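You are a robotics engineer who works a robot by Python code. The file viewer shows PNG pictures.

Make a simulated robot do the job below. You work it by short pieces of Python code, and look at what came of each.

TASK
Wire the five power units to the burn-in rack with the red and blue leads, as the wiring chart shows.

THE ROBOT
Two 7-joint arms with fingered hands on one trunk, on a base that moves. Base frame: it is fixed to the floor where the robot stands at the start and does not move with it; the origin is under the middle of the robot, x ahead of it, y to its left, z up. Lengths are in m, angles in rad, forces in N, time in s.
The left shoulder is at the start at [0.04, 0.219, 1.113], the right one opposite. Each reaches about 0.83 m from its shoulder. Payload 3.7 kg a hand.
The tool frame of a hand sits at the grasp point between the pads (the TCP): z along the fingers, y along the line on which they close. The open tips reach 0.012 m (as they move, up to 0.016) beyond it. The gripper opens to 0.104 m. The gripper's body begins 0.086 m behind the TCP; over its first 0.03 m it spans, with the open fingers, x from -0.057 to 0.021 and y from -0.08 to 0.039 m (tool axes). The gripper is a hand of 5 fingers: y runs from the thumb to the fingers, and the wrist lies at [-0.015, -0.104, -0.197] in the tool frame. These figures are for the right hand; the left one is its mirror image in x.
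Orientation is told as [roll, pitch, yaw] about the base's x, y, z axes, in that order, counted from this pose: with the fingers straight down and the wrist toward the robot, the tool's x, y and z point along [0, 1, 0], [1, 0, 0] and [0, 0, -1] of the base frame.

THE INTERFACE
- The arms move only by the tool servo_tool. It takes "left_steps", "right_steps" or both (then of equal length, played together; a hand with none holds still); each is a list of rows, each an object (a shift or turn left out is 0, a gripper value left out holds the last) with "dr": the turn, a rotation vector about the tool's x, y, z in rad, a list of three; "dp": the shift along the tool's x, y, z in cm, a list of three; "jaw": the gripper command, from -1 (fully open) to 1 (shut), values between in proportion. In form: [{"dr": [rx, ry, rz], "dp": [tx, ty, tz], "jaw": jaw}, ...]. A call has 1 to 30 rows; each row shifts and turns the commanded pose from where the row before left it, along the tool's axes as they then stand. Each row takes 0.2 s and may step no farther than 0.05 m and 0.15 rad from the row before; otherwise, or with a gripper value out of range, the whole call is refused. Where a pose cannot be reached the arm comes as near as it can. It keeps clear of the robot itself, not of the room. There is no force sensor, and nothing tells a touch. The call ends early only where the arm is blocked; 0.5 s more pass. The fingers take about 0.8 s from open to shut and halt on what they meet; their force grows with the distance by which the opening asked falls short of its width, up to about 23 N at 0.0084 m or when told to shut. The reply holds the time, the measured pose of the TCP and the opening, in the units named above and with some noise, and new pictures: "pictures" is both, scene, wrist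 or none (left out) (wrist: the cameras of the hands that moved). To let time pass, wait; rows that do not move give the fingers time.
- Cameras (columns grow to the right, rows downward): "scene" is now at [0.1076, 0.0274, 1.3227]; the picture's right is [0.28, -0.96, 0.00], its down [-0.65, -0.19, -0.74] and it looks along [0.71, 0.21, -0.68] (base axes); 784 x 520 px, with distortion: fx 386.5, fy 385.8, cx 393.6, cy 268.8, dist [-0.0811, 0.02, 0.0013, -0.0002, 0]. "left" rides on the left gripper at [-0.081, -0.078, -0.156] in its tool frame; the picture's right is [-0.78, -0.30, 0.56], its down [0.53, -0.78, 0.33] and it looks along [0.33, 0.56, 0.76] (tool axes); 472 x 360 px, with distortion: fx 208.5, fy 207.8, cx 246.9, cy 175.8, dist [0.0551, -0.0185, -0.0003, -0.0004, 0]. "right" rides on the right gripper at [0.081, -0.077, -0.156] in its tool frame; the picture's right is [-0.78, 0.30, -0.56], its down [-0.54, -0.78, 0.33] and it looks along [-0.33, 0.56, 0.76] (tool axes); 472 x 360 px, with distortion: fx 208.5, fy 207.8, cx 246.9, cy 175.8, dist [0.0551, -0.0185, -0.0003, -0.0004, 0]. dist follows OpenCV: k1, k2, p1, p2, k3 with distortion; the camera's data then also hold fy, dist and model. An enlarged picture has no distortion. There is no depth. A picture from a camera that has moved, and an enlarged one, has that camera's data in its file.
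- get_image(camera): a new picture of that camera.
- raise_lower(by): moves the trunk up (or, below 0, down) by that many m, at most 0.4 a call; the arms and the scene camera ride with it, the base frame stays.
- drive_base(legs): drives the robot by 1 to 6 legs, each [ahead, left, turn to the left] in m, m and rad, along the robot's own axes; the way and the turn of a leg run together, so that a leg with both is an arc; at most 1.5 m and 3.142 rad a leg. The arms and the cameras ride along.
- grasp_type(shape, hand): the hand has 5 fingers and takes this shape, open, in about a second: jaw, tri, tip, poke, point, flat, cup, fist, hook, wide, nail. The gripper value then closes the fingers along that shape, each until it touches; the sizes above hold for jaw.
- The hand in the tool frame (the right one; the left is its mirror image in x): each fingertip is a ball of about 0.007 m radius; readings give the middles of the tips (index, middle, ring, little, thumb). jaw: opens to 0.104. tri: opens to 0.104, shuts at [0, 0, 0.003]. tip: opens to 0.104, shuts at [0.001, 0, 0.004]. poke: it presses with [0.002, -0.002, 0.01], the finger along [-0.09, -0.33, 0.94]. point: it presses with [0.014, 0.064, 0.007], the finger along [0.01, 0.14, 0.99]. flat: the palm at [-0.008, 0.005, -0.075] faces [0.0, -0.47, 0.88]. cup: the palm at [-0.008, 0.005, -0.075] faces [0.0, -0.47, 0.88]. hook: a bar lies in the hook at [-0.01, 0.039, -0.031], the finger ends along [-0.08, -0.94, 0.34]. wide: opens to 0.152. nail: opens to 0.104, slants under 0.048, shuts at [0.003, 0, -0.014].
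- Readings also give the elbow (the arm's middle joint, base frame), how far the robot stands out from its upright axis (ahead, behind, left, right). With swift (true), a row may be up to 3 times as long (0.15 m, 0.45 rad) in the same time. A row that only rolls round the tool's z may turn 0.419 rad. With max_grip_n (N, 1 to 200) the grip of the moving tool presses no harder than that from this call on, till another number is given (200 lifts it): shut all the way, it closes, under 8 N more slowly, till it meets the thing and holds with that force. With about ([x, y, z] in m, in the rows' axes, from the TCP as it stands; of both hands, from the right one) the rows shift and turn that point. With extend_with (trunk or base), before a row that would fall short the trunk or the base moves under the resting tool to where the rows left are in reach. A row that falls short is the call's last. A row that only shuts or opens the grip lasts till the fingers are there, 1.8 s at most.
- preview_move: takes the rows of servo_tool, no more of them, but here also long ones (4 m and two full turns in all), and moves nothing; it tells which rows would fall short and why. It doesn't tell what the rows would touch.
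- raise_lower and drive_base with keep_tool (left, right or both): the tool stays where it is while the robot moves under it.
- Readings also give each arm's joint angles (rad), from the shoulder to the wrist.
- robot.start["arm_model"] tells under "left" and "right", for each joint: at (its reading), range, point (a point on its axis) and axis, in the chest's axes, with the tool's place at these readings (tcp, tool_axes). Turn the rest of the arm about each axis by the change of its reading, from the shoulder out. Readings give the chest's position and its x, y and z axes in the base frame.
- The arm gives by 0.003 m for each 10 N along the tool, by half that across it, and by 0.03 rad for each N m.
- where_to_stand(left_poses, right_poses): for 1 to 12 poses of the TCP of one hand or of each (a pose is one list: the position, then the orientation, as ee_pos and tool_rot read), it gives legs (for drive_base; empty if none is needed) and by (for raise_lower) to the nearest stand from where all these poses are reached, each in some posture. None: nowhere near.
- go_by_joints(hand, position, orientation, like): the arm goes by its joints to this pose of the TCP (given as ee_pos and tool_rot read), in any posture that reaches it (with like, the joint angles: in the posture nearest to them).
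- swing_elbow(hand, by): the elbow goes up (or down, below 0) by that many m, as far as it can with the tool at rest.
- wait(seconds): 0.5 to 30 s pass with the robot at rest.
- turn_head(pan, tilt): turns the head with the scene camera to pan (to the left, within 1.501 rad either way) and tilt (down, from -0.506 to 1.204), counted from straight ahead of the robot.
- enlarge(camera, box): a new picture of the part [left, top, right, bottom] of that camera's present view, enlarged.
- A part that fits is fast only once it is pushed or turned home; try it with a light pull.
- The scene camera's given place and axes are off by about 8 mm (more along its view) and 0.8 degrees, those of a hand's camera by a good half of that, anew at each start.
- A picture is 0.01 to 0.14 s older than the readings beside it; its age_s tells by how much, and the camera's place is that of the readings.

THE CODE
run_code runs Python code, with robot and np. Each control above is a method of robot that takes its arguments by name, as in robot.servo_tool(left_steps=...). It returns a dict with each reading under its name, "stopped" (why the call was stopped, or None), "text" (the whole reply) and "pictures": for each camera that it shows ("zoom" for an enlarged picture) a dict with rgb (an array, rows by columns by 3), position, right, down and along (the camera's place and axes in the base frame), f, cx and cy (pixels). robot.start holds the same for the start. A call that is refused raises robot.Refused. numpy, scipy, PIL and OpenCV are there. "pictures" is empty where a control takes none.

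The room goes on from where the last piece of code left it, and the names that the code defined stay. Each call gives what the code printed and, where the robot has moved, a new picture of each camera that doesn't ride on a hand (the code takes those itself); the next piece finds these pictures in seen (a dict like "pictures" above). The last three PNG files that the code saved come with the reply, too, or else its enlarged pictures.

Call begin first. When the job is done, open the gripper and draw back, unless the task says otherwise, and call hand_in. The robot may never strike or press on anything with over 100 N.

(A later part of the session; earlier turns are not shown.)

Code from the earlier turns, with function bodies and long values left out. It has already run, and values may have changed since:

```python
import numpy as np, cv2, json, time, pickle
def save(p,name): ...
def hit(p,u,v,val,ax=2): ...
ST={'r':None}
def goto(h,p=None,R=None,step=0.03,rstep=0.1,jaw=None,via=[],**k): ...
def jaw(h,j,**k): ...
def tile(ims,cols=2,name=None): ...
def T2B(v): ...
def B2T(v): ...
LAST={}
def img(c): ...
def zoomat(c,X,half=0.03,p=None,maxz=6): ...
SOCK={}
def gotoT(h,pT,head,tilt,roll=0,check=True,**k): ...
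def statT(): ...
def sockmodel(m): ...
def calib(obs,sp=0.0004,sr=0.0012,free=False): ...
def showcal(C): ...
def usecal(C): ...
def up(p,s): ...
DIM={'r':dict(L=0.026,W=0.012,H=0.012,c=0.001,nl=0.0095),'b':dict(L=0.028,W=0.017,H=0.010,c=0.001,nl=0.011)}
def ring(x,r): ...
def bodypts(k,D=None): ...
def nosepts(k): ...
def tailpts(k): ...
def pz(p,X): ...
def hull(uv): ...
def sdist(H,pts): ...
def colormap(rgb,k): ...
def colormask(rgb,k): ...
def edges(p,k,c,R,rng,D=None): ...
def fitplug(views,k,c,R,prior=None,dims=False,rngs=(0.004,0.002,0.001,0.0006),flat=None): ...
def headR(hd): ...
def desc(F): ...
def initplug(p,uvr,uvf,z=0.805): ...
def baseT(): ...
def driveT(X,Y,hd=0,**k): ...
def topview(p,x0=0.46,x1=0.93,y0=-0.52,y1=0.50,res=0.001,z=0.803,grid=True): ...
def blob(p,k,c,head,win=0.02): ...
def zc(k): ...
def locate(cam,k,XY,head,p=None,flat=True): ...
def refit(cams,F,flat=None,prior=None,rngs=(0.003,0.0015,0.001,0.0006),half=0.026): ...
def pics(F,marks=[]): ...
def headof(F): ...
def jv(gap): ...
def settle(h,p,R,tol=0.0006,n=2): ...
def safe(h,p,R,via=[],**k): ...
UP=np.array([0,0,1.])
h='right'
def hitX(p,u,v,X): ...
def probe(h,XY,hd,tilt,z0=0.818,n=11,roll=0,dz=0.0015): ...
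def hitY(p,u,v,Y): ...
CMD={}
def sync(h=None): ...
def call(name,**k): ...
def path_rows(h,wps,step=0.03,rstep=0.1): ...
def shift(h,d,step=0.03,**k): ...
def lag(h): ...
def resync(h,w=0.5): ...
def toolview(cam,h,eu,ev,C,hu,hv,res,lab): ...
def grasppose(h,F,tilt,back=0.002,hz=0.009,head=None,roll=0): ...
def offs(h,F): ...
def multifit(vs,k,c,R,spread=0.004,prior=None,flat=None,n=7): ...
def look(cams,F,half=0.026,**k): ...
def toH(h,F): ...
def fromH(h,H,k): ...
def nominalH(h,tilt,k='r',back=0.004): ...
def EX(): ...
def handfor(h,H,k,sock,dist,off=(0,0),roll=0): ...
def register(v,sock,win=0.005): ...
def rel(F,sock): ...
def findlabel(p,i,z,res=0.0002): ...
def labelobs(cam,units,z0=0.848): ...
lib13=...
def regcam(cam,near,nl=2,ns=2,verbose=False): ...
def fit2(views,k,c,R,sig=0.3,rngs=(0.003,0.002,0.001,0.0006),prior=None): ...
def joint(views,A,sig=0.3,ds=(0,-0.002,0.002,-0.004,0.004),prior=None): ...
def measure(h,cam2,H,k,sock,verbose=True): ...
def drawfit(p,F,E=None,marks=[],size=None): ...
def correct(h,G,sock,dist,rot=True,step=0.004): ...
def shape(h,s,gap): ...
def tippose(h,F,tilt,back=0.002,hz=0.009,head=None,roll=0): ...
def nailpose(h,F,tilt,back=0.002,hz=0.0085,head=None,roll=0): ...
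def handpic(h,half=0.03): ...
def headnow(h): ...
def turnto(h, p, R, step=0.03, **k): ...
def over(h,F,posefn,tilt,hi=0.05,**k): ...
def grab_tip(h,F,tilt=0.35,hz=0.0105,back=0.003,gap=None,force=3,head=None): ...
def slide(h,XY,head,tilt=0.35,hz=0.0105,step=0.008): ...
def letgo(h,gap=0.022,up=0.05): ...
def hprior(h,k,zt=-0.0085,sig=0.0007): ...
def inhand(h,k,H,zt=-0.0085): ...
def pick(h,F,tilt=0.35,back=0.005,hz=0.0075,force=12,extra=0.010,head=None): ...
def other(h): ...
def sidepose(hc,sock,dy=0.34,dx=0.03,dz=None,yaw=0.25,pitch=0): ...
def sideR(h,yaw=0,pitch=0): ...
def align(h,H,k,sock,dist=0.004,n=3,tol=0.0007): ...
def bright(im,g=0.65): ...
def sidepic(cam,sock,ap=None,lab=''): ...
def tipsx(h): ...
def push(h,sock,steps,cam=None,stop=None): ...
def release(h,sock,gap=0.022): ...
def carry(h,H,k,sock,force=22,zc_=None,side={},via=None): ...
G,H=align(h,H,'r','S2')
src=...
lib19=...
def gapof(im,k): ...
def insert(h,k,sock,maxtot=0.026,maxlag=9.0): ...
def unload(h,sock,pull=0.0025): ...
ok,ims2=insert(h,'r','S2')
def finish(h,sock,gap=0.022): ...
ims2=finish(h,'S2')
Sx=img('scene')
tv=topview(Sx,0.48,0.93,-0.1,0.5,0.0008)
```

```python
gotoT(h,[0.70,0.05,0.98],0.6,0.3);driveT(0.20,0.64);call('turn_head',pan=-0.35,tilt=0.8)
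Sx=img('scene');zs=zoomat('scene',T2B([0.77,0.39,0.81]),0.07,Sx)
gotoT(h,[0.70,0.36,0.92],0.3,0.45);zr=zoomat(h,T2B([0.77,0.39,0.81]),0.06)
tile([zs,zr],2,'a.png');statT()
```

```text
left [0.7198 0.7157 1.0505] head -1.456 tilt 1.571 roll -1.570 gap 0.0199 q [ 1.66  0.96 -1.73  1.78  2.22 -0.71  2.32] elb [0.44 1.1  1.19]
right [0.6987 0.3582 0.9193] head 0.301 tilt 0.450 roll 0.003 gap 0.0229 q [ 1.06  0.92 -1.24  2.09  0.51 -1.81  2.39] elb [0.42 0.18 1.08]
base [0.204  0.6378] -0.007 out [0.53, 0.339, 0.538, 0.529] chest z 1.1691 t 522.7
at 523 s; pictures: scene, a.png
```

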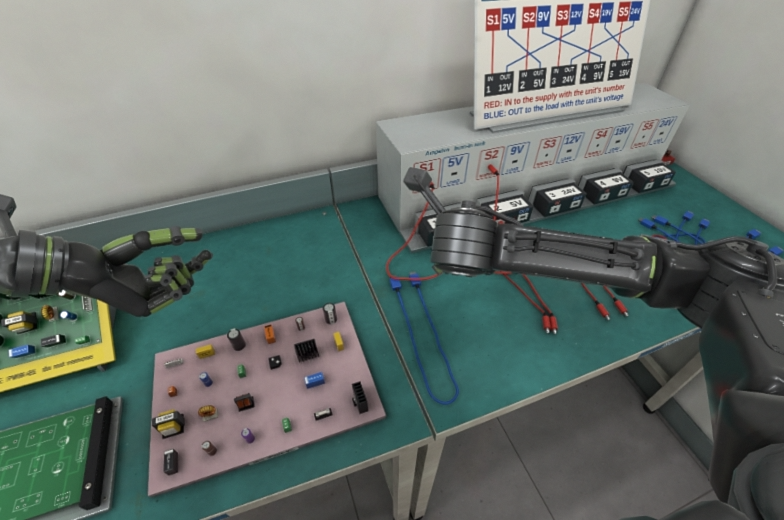

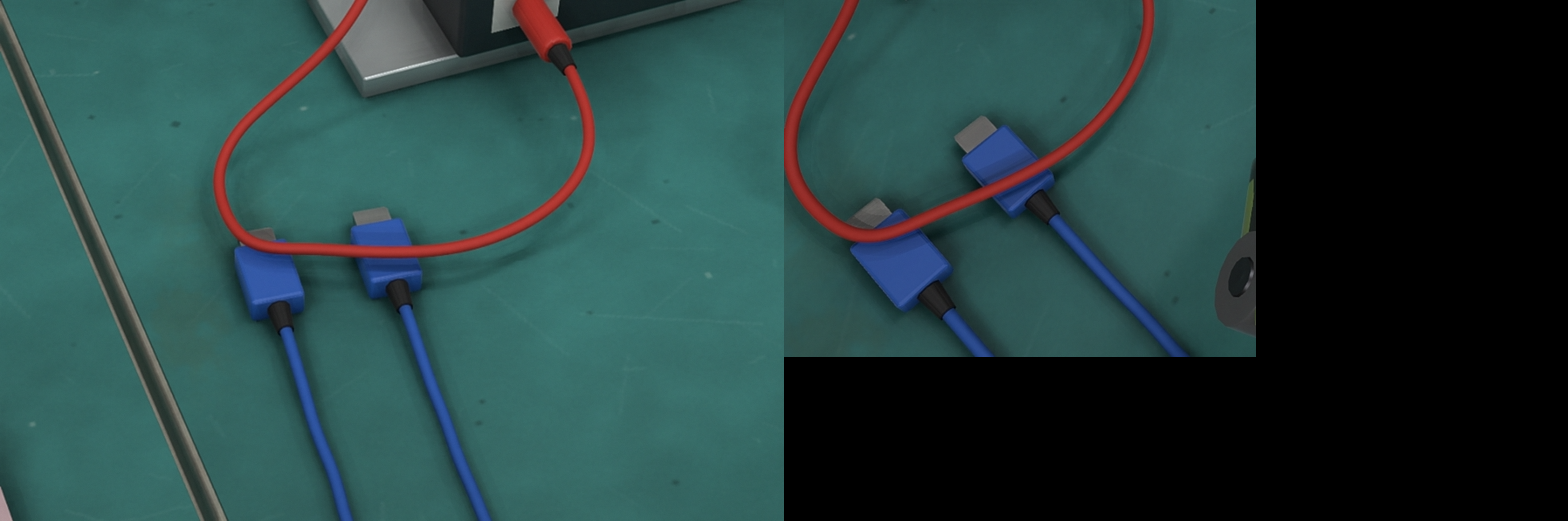

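```python
F=dict(k='b',c=T2B([0.7755,0.3895,zc('b')]),R=headR(-0.116),D=DIM['b'])
F=look([h],F,flat=zc('b'),n=1);print(desc(F));ims=pics(F)
shape(h,'tip',0.023)
p,R=tippose(h,F,0.3,back=0.032,hz=0.0115);safe(h,p+UP*0.03,R);resync(h,0.7);goto(h,p,R,step=0.008);ims.append(handpic(h))
p,R=tippose(h,F,0.3,back=0.006,hz=0.0105);goto(h,p,R,step=0.005);print(lag(h));ims.append(handpic(h))
r=jaw(h,1,max_grip_n=4);r=call('wait',seconds=0.5);print(r['right_finger_gap'],tipsx(h));ims.append(handpic(h))
tile(ims,4,'a.png');
```

```text
c [0.7756 0.389  0.8046] head -0.114 pitch(up) 0.003 roll 0.003 inl [119] rms [0.049]
[-2.   1.1 -0.8 -0.9  1.1 -3.1]
0.0108 [[-0.6, 13.7, 4.0], [-0.2, -14.9, 3.2]]
at 532 s; pictures: scene, a.png
```

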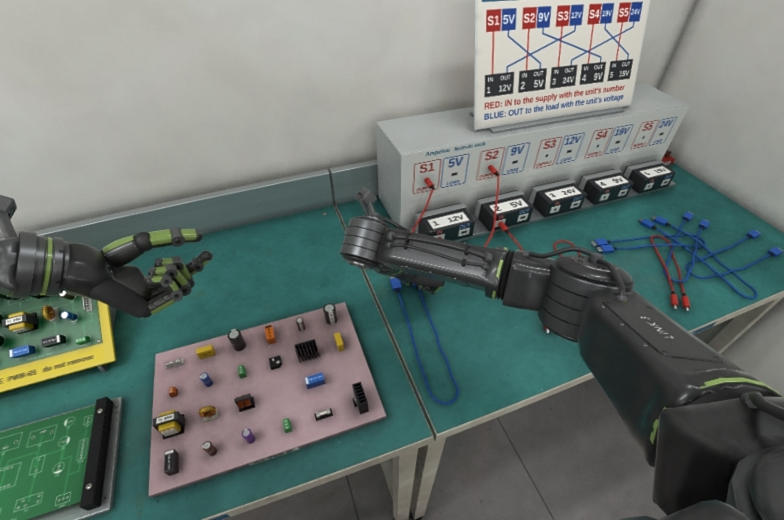

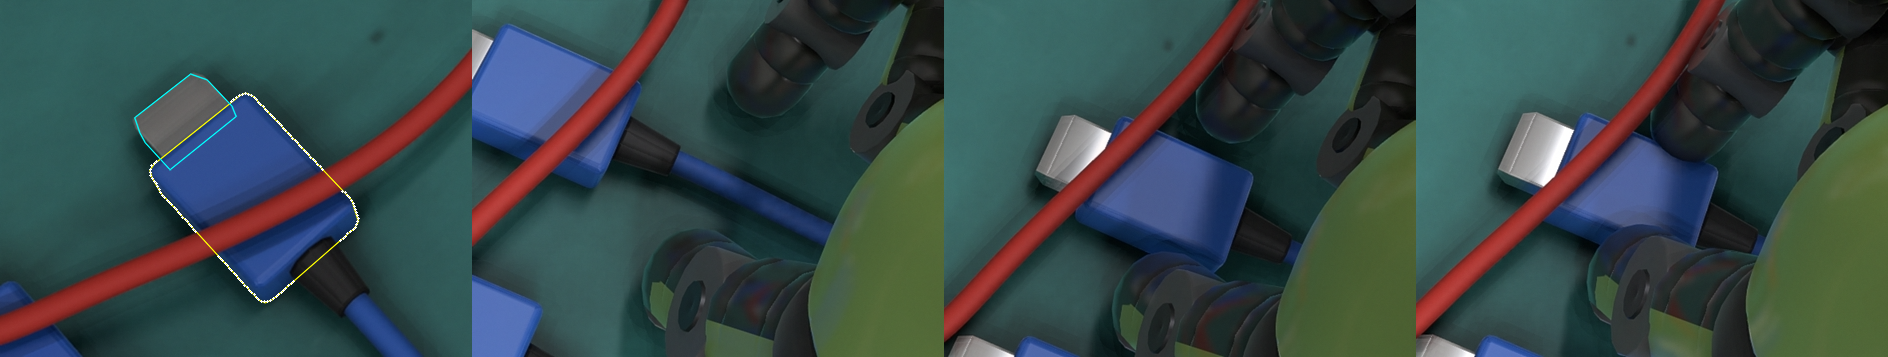

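```python
slide(h,(0.735,0.375),-0.05,tilt=0.3,step=0.006);ims=[handpic(h)]
slide(h,(0.685,0.315),0.1,tilt=0.3);ims.append(handpic(h));letgo(h,0.026)
gotoT(h,[0.70,0.27,0.92],0.8,0.45);ims.append(img(h));tile(ims,3,'a.png');
```

```text
slid gap 0.0105 [-1.1  1.3 -0.9  0.1  3.  -1.9]
slid gap 0.0105 [-0.7  0.9  0.  -2.3  2.8 -0.9]
at 541 s; pictures: scene, a.png
```

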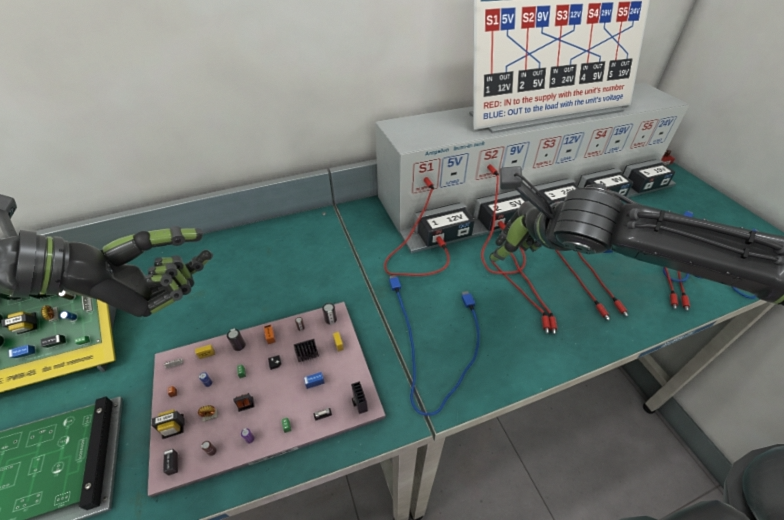

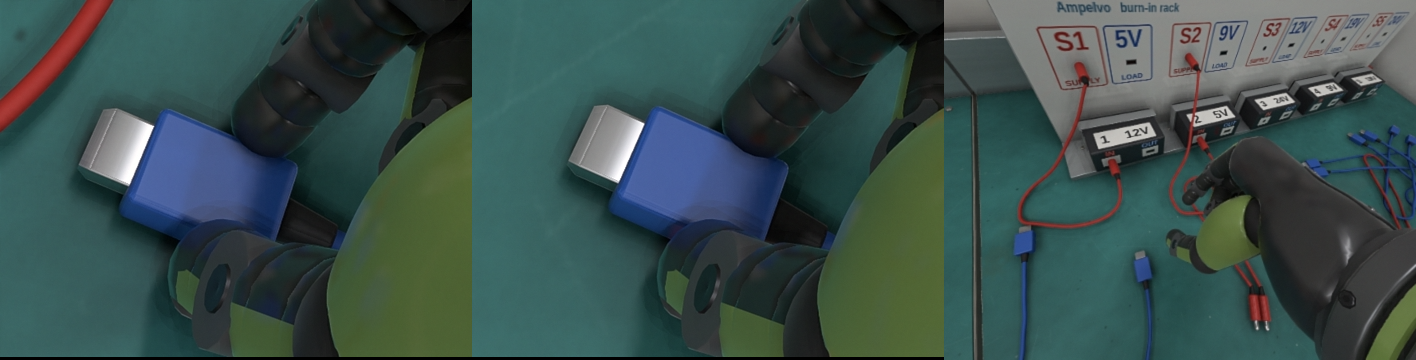

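```python
F=locate('scene','b',(0.69,0.315),0.1);print(desc(F))
H,ims=pick(h,F,tilt=0.3,back=0.005)
tile(ims,3,'a.png');
```

```text
c [0.6927 0.3139 0.8046] head -0.133 pitch(up) -0.004 roll 0.004 inl [127] rms [0.077]
pick lag [-1.  -0.8 -1. ] gap 0.0126 0.0126
c [0.6958 0.312  0.8254] head -0.135 pitch(up) 0.000 roll 0.064 inl [88] rms [0.064] plug in tool [ 6.1  0.7 -6.5] axis [0.954 0.012 0.299]; tips along/side/up [[-4.5, 11.8, 5.7], [-6.5, -16.0, 6.7]] gap 0.0113
at 553 s; pictures: scene, a.png
```

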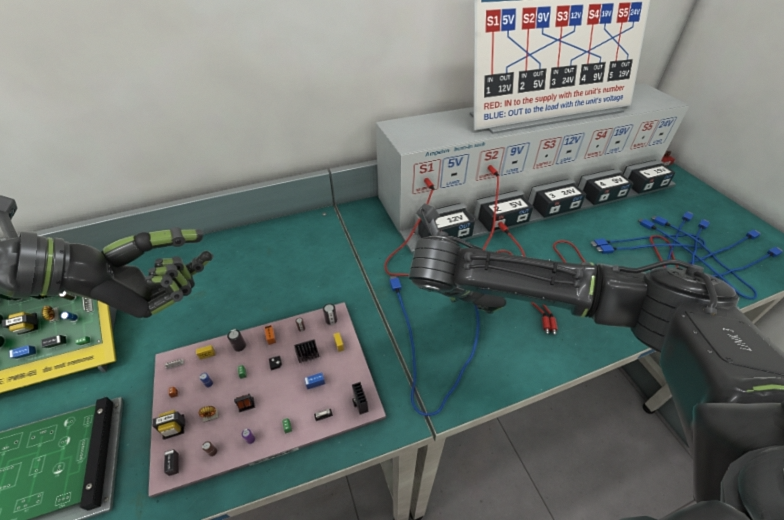

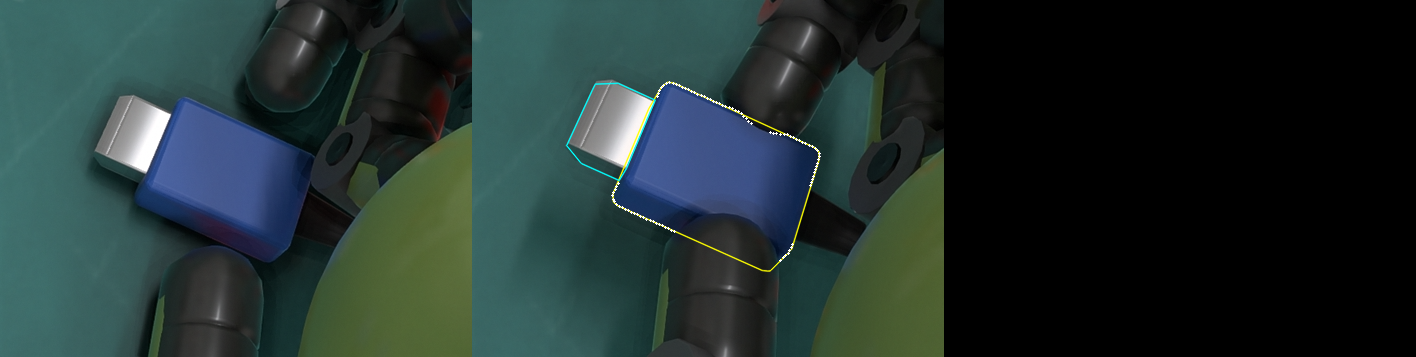

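```python
H=carry(h,H,'b','O1',side=dict(dz=0.175));statT()
G,H=align(h,H,'b','O1');tile(pics(G,[SOCK['O1']])+[LAST['right'],LAST['left']],2,'a.png');
```

```text
tip-sock [-40.5   4.7   1.1] yaw 0.071 pitch 0.029 roll -0.008 inl [84] plug in tool [ 6.2 -1.4 -6.8] axis [ 0.963 -0.056  0.265]; tips along/side/up [[-4.5, 14.2, 5.4], [-5.2, -13.9, 6.7]] gap 0.0104
left [0.7797 0.4144 0.925 ] head -0.702 tilt 1.570 roll -1.570 gap 0.0199 q [ 1.38  0.   -1.78  1.    2.07 -0.45  2.46] elb [0.55 0.84 1.11]
right [0.8125 0.2455 0.8185] head -0.055 tilt 0.271 roll -0.060 gap 0.0104 q [ 1.09  0.59 -1.26  1.09  0.47 -1.58  2.23] elb [0.48 0.26 1.05]
base [0.204  0.6378] -0.007 out [0.627, 0.334, 0.274, 0.453] chest z 1.1746 t 562.8
right ['lab1:4', 'lab2:2'] shift [0.8 1.4 0.5] res 0.13 | left ['lab1:3', 'lab2:2', 'L1'] shift [-0.3 -0.5  0.9] res 0.10
   tip-sock [-11.4   1.5  -0.6] yaw 0.003 pitch 0.005 roll -0.042 inl [79, 63] off [-0.05  0.02] H [ 5.8 -1.1 -7.1] [ 0.964 -0.057  0.259]
right ['lab1:4', 'lab2:2', 'L1'] shift [-0.3  1.2  0.5] res 0.13 | left ['lab1:3', 'lab2:2', 'L1'] shift [-0.3 -0.5  1. ] res 0.07
   tip-sock [-3.9 -0.2  0.6] yaw 0.002 pitch -0.003 roll -0.002 inl [82, 59] off [-0.08  0.06] H [ 6.2 -1.8 -7.2] [ 0.963 -0.06   0.264]
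at 564 s; pictures: scene, a.png
```

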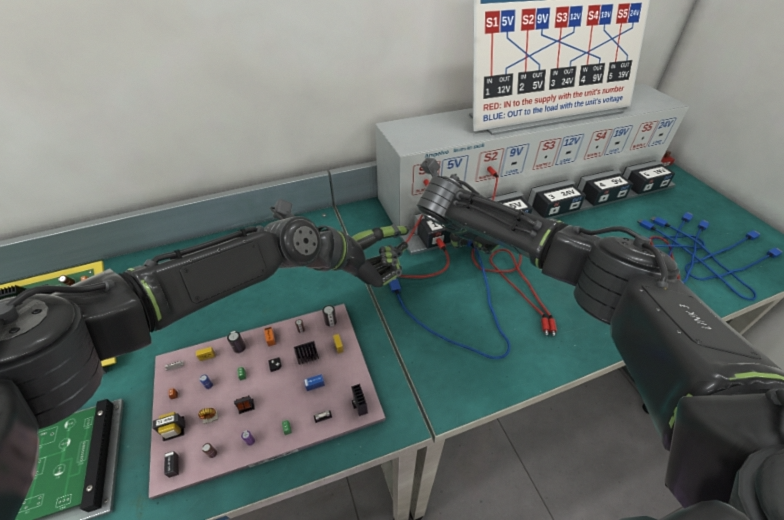

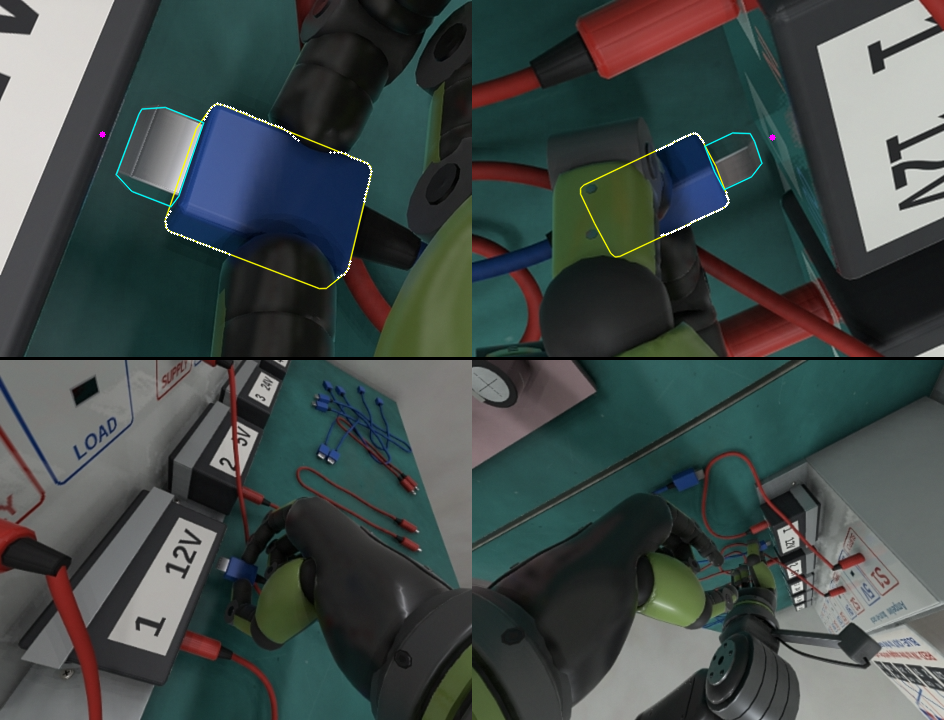

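```python
shift(h,[0,0,-0.0003])
ok,ims2=insert(h,'b','O1');print(ok);tile(ims2,4,'b.png');
```

```text
tot 8 lag [ 0.7 -0.2 -0.3] gap 6.625 fingers 0.0107
tot 13 lag [2.5 0.  0.5] gap 4.5 fingers 0.0103
tot 16 lag [4.2 1.3 0.4] gap 3.875 fingers 0.0103
tot 19 lag [ 5.2 -0.1 -0.3] gap 1.625 fingers 0.0103
tot 22 lag [6.  0.7 1. ] gap -0.25 fingers 0.0103
True
at 572 s; pictures: scene, b.png
```

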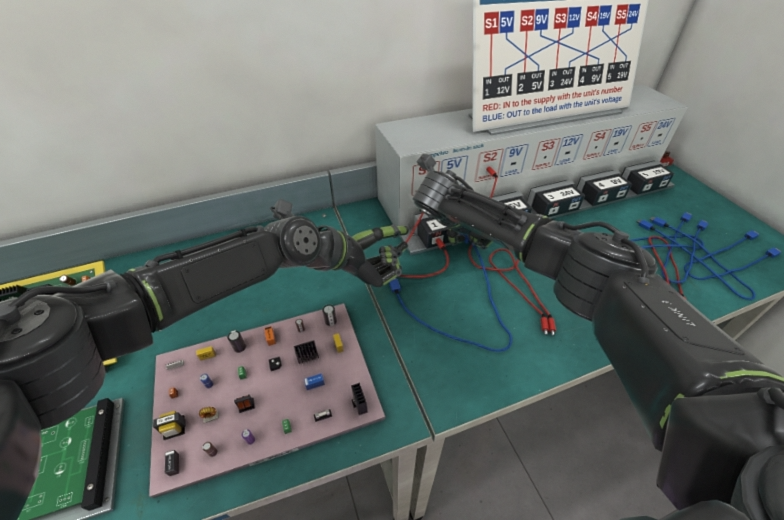

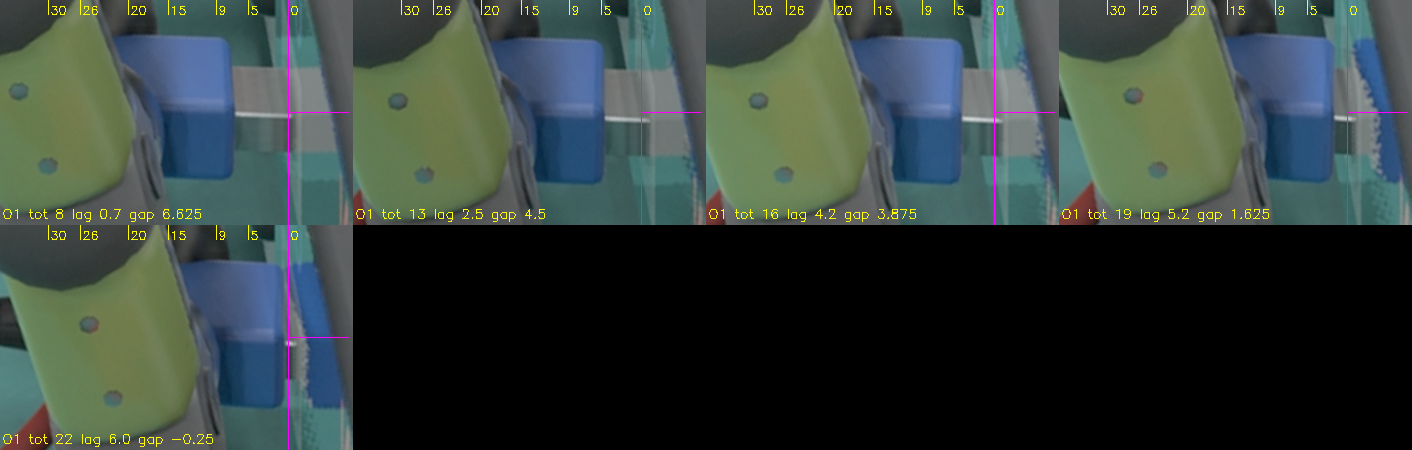

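```python
ims2=push(h,'O1',[0.002,0.0015]);tile(ims2,4,'b.png');
```

```text
push 0.002 [6.6 0.2 0.5] 0.0104
push 0.0015 [ 6.8 -0.2  0.3] 0.0104
at 574 s; pictures: scene, b.png
```

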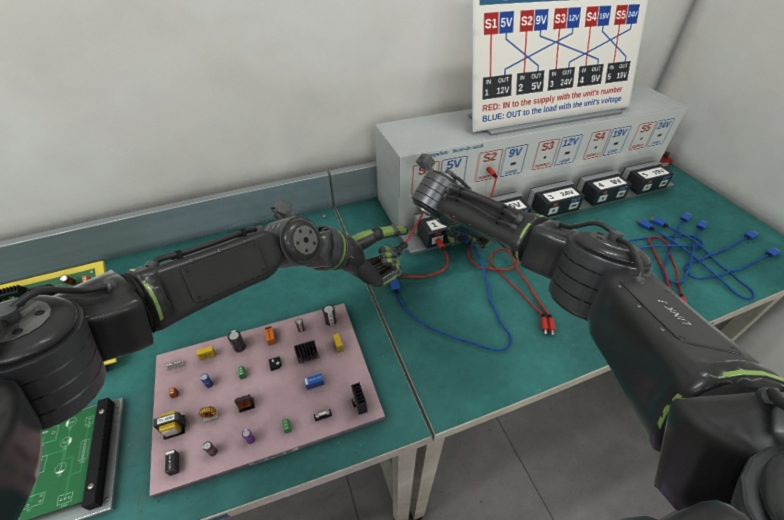

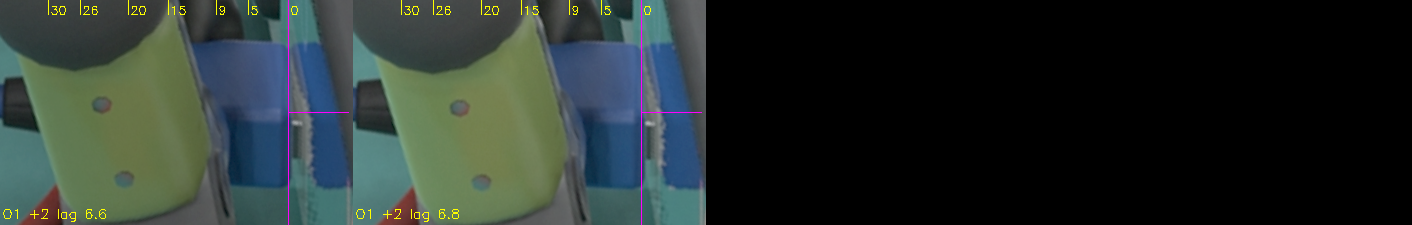

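```python
ims2=[unload(h,'O1'),release(h,'O1',0.019)]
def seat(sock,k,cams):
    c=SOCK[sock]-EX()*0.013;vs=[]
    for cam in cams:
        ap,sh,p,i=regcam(cam,c);vs.append(ap(zoomat(cam,c,0.026,p,maxz=10)))
    G=fit2(vs,k,c,headR(0),rngs=(0.002,0.001,0.0006));print(sock,'front gap mm %.2f'%((B2T(SOCK[sock]-G['c'])[0]-0.013)*1000),rel(G,sock));return G
G=seat('O1','b',['left','right'])
tile(ims2,2,'b.png');tile(pics(G,[SOCK['O1']]),2,'a.png');
```

```text
pull [ 0.1 -2.2  0.6]
open 0.0197
O1 front gap mm 0.30 tip-sock [8.7 0.4 0.3] yaw -0.018 pitch -0.033 roll -0.020 inl [128, 133]
at 581 s; pictures: scene, b.png, a.png
```

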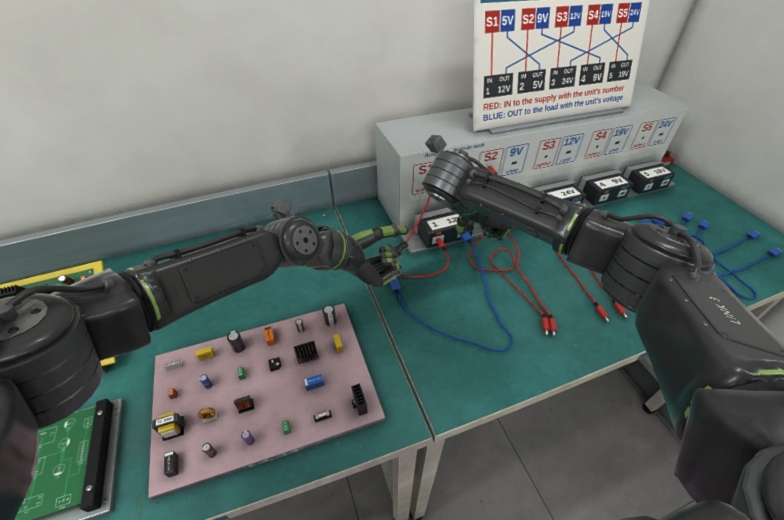

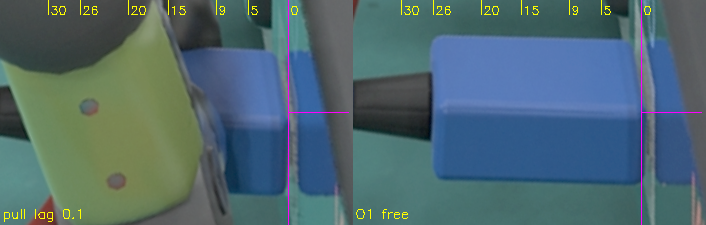

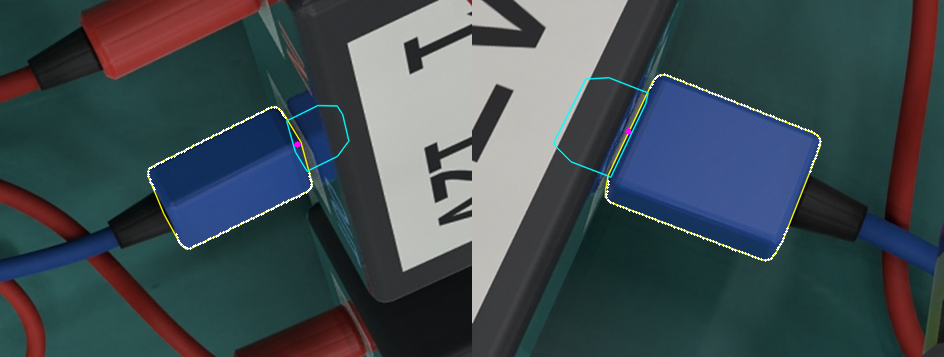

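```python
safe('left',CMD['left'][0]+T2B([-0.06,0.30,0.14]),CMD['left'][1])
gotoT(h,[0.72,0.25,1.0],0.7,0.3);driveT(0.20,0.36)
call('turn_head',pan=-0.6,tilt=0.8);gotoT(h,[0.60,0.15,1.10],1.2,0.3);statT()
Sx=img('scene')
z=zoomat('scene',T2B([0.66,-0.22,0.8]),0.13,Sx);save(z,'a.png')
```

```text
left [0.7152 0.4404 1.0649] head -1.196 tilt 1.571 roll -1.570 gap 0.0199 q [ 1.64  0.96 -1.68  1.78  2.2  -0.74  2.36] elb [0.44 0.83 1.19]
right [0.5982 0.1499 1.1   ] head 1.202 tilt 0.299 roll -0.001 gap 0.0197 q [ 1.44  1.11 -0.93  2.39  1.23 -1.71  1.6 ] elb [ 0.39 -0.14  1.17]
base [0.1966 0.3637] -0.01 out [0.529, 0.334, 0.537, 0.566] chest z 1.1758 t 592.0
at 592 s; pictures: scene, a.png
```

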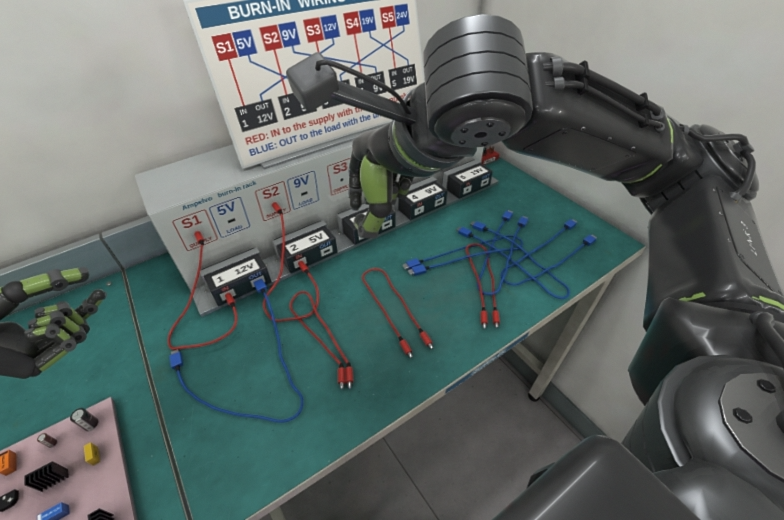

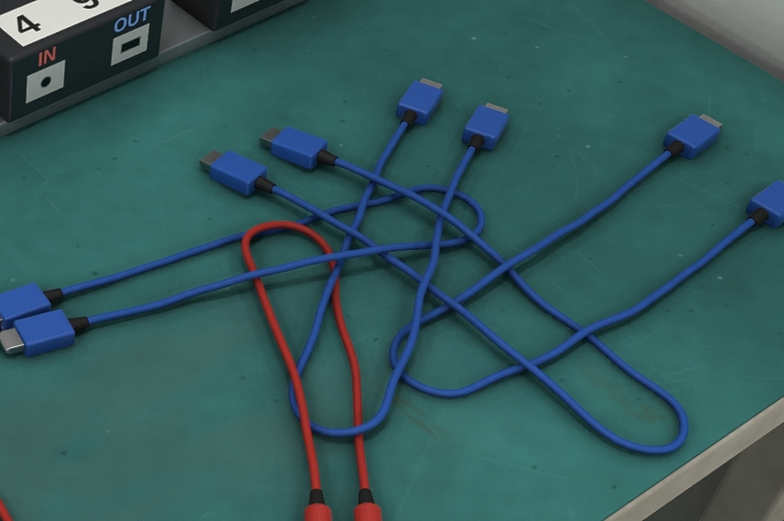

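```python
z=zoomat('scene',T2B([0.60,0.2,0.805]),0.035,Sx,maxz=9);save(z,'a.png')
```

```text
at 592 s; pictures: a.png
```

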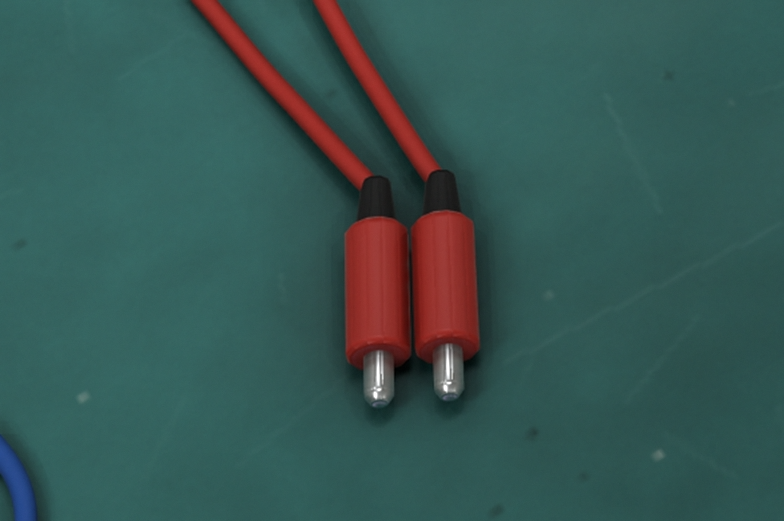

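```python
c0,Rq=initplug(z,(376,232),(379,350),zc('r'));Fa=fitplug([z],'r',c0,Rq,flat=zc('r'),rngs=(0.001,0.0006));print(desc(Fa))
c0,Rq=initplug(z,(442,226),(449,344),zc('r'));Fb=fitplug([z],'r',c0,Rq,flat=zc('r'),rngs=(0.001,0.0006));print(desc(Fb))
print('blue cord',[B2T(hit(Sx,u,v,0.802))[:2].round(3) for u,v in[(301,400),(293,417),(272,421),(240,417),(285,370)]])
shape(h,'tip',0.020)
p,R=tippose(h,Fa,0.35,back=0.002,hz=0.0115);gr=(Fa['c']+Fb['c'])/2
d=R[:,1]*(0.0178+(gr-Fa['c'])@R[:,1]);p=p+d
turnto(h,p+UP*0.06,R);goto(h,p+UP*0.016,R);resync(h,0.7);goto(h,p+UP*0.015,R);ims=[handpic(h)]
goto(h,p,R,step=0.003);print(lag(h));ims.append(handpic(h))
tile(ims,3,'a.png');
```

```text
c [0.5958 0.2063 0.8054] head 2.649 pitch(up) 0.007 roll -0.000 inl [105] rms [0.074]
c [0.5898 0.1953 0.8054] head 2.657 pitch(up) 0.005 roll 0.002 inl [105] rms [0.058]
blue cord [array([0.597, 0.279]), array([0.578, 0.302]), array([0.59 , 0.331]), array([0.624, 0.371]), array([0.66 , 0.279])]
!! goto err right [-0.0026 -0.0006 -0.003 ] [ 0.0041 -0.0002  0.0024]
[-2.6 -0.1 -3.   4.  -1.   2.4]
at 602 s; pictures: scene, a.png
```

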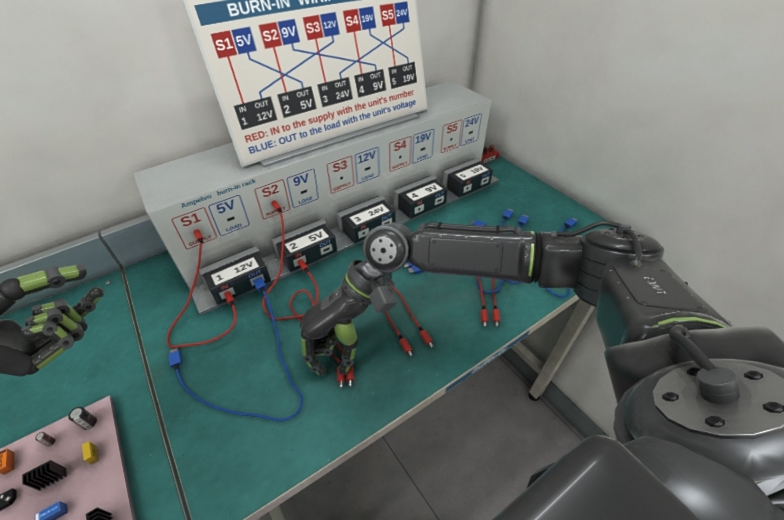

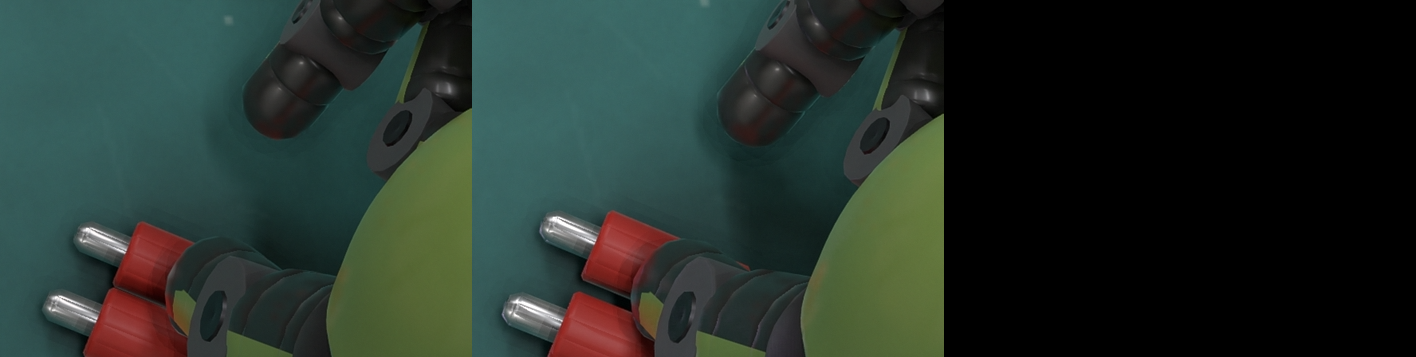

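```python
R=CMD[h][1];shift(h,R[:,1]*0.008+UP*0.001,step=0.003);print(lag(h),tipsx(h));ims=[handpic(h,0.04)]
shift(h,R[:,1]*0.012,step=0.003);print(lag(h),tipsx(h));ims.append(handpic(h,0.04))
tile(ims,3,'a.png');
```

```text
[-3.2  0.9 -4.9  1.7 -3.2  2.4] [[0.2, 16.9, 4.1], [1.1, -22.4, 4.3]]
[-2.2  0.9 -3.5  1.4  0.4  2.4] [[0.2, 16.9, 4.1], [-1.4, -15.9, 3.0]]
at 605 s; pictures: scene, a.png
```

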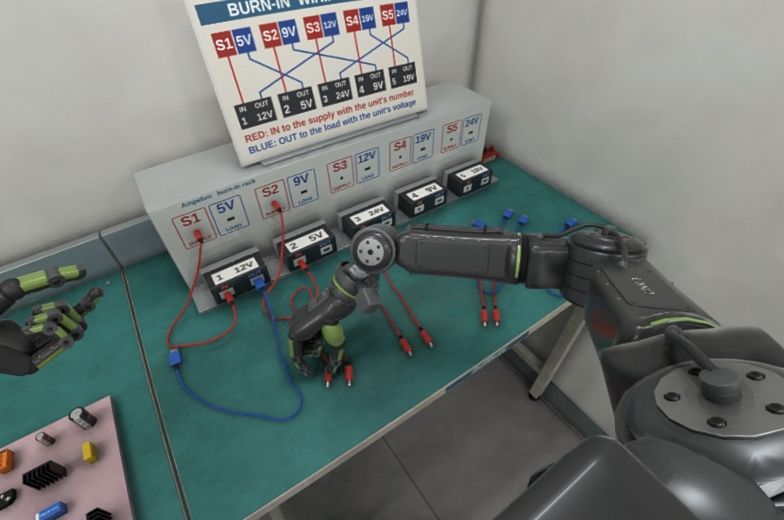

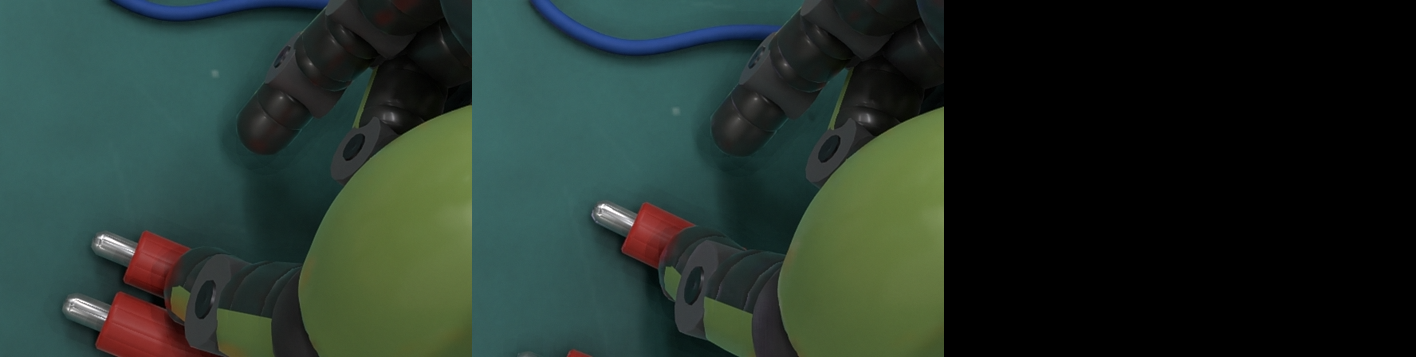

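```python
shift(h,UP*0.04,step=0.015);resync(h,0.8);gotoT(h,[0.64,0.2,0.88],2.4,0.3)
F=locate('scene','r',(0.608,0.228),2.65);print(desc(F));ims=pics(F)
G=grab_tip(h,F);slide(h,(0.535,0.255),2.1);letgo(h);gotoT(h,[0.58,0.22,0.88],2.1,0.3)
F=locate('scene','r',(0.533,0.258),2.1);print(desc(F));ims+=pics(F)
tile(ims,3,'a.png');
```

```text
c [0.6069 0.2232 0.8054] head 2.593 pitch(up) 0.008 roll -0.007 inl [119] rms [0.066]
tip grab gap 0.0067 [-0.5 -1.1 -0.8  1.4  0.3  2. ]
slid gap 0.0046 [ 0.3 -0.4 -1.8 -6.3  0.9 -0.9]
c [0.5374 0.2595 0.8054] head 2.262 pitch(up) 0.003 roll -0.004 inl [124] rms [0.063]
at 617 s; pictures: scene, a.png
```

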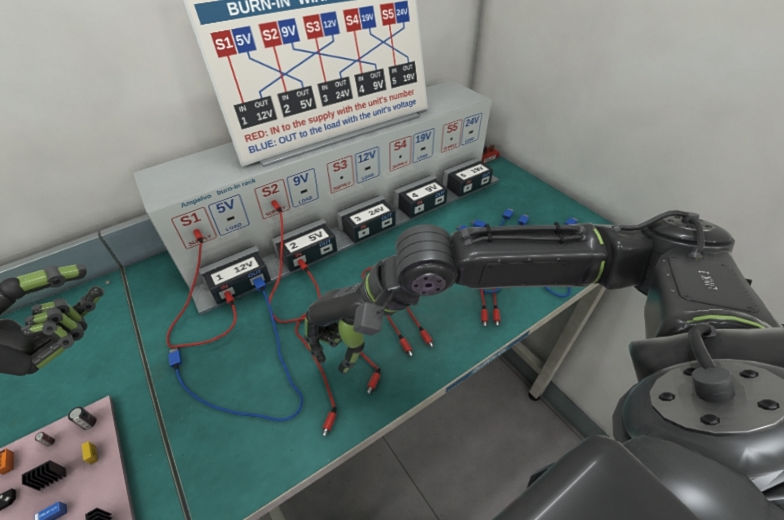

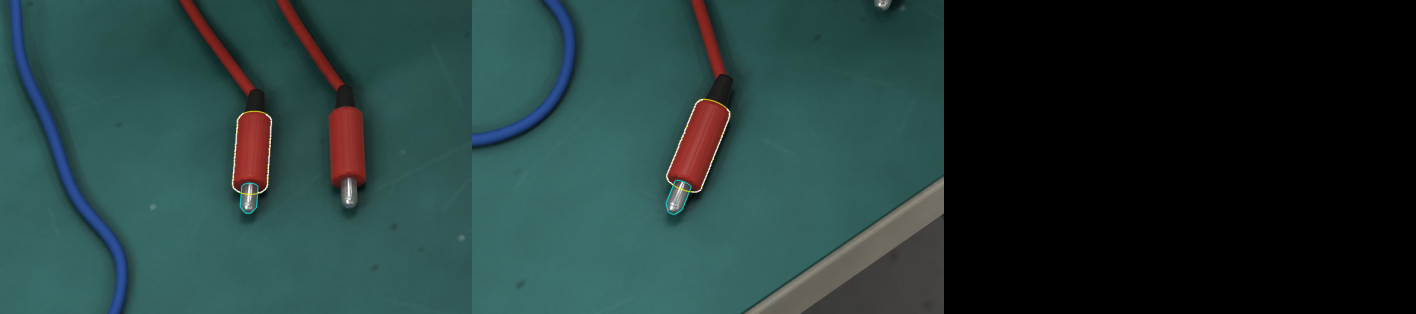

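```python
H,ims=pick(h,F,tilt=0.3,back=0.0055)
H=carry(h,H,'r','I3',zc_=0.88,side=dict(dz=0.19));statT()
G,H=align(h,H,'r','I3');tile(pics(G,[SOCK['I3']])+[LAST['right'],LAST['left']],2,'a.png');
```

```text
pick lag [-1.1 -0.2 -1.4] gap 0.0055 0.0053
c [0.5325 0.2571 0.8251] head 2.339 pitch(up) -0.016 roll -0.005 inl [72] rms [0.114] plug in tool [ 5.9 -3.1 -7.5] axis [ 0.947 -0.08   0.31 ]; tips along/side/up [[-4.6, 11.2, 4.5], [-4.7, -9.7, 6.7]] gap 0.0046
tip-sock [-41.1  -2.4  -2.4] yaw -0.034 pitch -0.071 roll -0.012 inl [64] plug in tool [ 5.3 -0.6 -7. ] axis [ 0.925 -0.044  0.378]; tips along/side/up [[-4.0, 8.7, 4.9], [-5.7, -12.8, 5.2]] gap 0.0044
left [0.7825 0.1763 0.9388] head -0.824 tilt 1.569 roll -1.568 gap 0.0199 q [ 1.42  0.12 -1.75  1.11  2.05 -0.48  2.48] elb [0.55 0.6  1.12]
right [0.8136 0.0059 0.8205] head -0.040 tilt 0.389 roll -0.001 gap 0.0044 q [ 0.89  0.53 -0.91  1.23  0.2  -1.64  2.19] elb [ 0.46 -0.01  1.  ]
base [0.1966 0.3637] -0.01 out [0.63, 0.34, 0.307, 0.447] chest z 1.1679 t 641.8
right ['lab3:4', 'lab4:4', 'S3'] shift [-0.2  1.  -0. ] res 0.14 | left ['lab3:4', 'lab2:3', 'S3', 'L3'] shift [-0.3 -0.1 -0.3] res 0.11
   tip-sock [-11.7   2.5   3.8] yaw 0.014 pitch 0.045 roll -0.009 inl [61, 48] off [0.13 0.2 ] H [ 7.  -1.6 -8.4] [ 0.94  -0.054  0.336]
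right ['lab3:4', 'lab4:4', 'S3'] shift [0.3 0.7 0.5] res 0.13 | left ['lab3:4', 'lab2:3', 'S3', 'L3'] shift [-0.3 -0.1 -0.3] res 0.11
   tip-sock [-4.  -0.5 -0.5] yaw -0.030 pitch 0.016 roll -0.000 inl [59, 45] off [0.06 0.19] H [ 6.6 -1.7 -8.5] [ 0.945 -0.025  0.327]
at 643 s; pictures: scene, a.png
```

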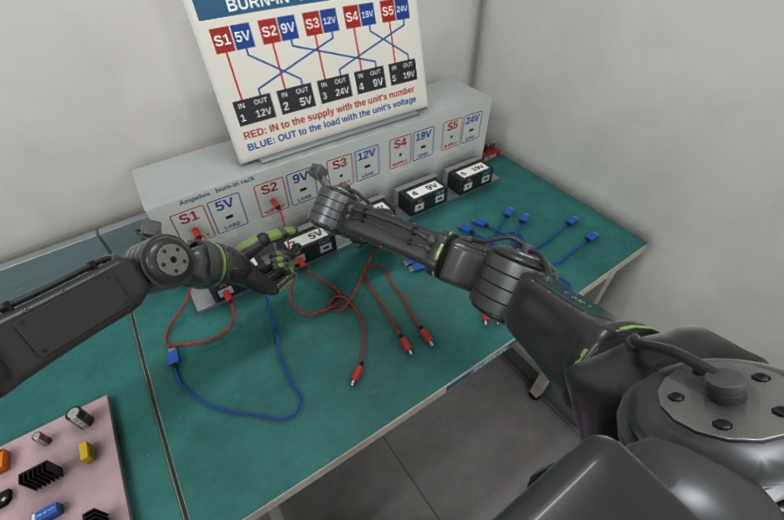

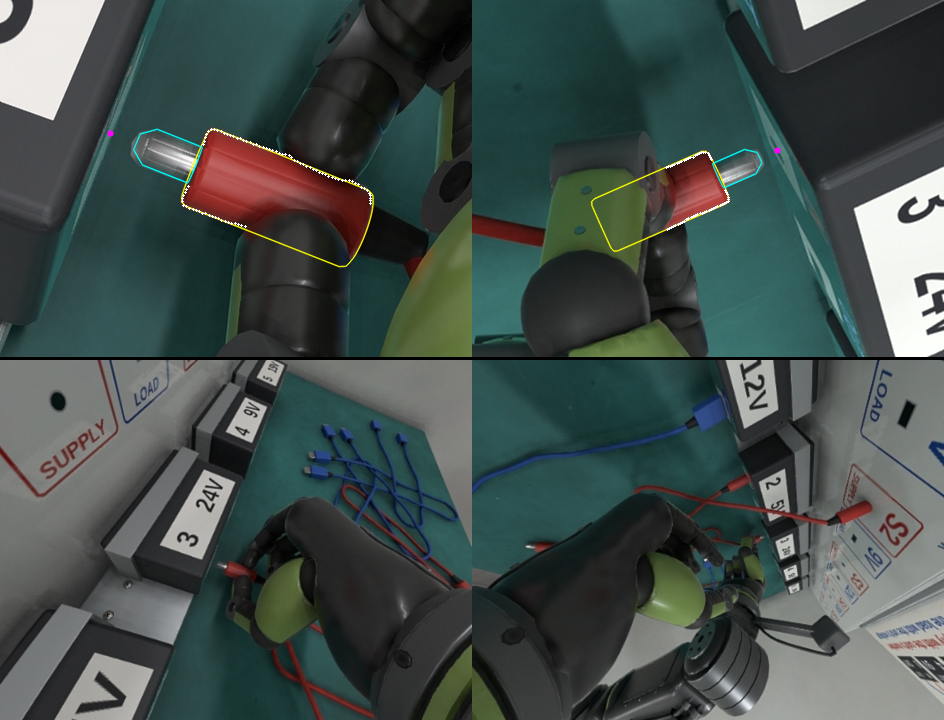

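```python
shift(h,T2B([0,0.0003,0.0003]))
ok,ims2=insert(h,'r','I3');print(ok)
if ok:
    ims2+=finish(h,'I3');G=seat('I3','r',['left','right'])
    safe('left',CMD['left'][0]+T2B([-0.08,0.25,0.10]),CMD['left'][1]);gotoT(h,[0.76,-0.12,0.96],0.3,0.3)
    Sx=img('scene');save(zoomat('scene',T2B([0.70,0.10,0.81]),0.12,Sx),'a.png')
tile(ims2,4,'b.png');
```

```text
tot 8 lag [-0.4 -0.9  0.2] gap 6.125 fingers 0.0034
tot 13 lag [ 2.9  0.2 -0.1] gap 4.375 fingers 0.0038
tot 16 lag [ 5.   0.9 -0. ] gap 4.0 fingers 0.0039
tot 19 lag [4.5 0.6 1.3] gap 3.625 fingers 0.0042
tot 22 lag [5.5 1.5 0.9] gap 3.375 fingers 0.0042
tot 25 lag [6.5 1.  0.6] gap 3.25 fingers 0.0042
False
at 652 s; pictures: scene, b.png
```

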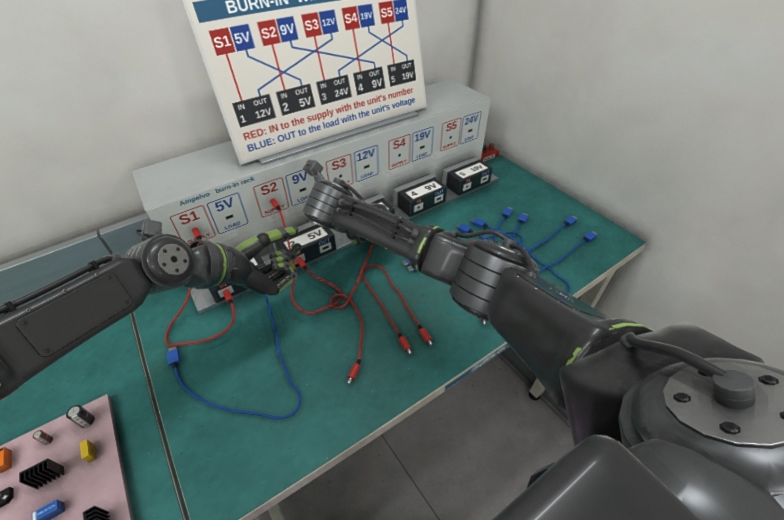

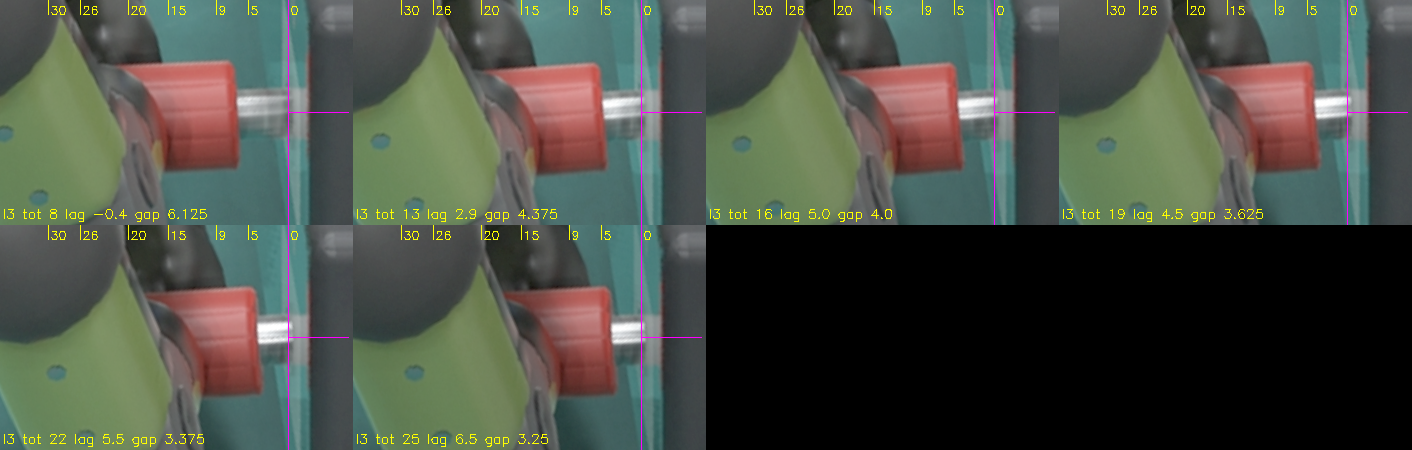

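```python
print(tipsx(h));A,Hx=inhand(h,'r',(H[0]-H[1][:,0]*0.004,H[1]),-0.008)
G,Hx=measure(h,'left',Hx,'r','I3');tile(pics(G,[SOCK['I3']]),2,'a.png');print(B2T(G['c']-SOCK['I3'])*1000,lag(h))
```

```text
[[4.4, 8.0, -12.5], [-2.2, -11.9, -15.9]]
right ['lab3:4', 'lab4:4', 'S3'] shift [1.2 2.2 0.2] res 0.12 | left ['lab3:4', 'lab2:3', 'S3', 'L3'] shift [ 0.6 -1.9  1.5] res 0.14
   tip-sock [ 5.5 -0.1  0.2] yaw 0.057 pitch 0.093 roll 0.011 inl [59, 48] off [0.04 0.18] H [ -2.9   0.9 -11.6] [ 0.963 -0.119  0.242]
[-16.3372  -1.3336  -1.8442] [ 6.5  1.   0.6  1.9 -7.2  7.4]
at 652 s; pictures: a.png
```

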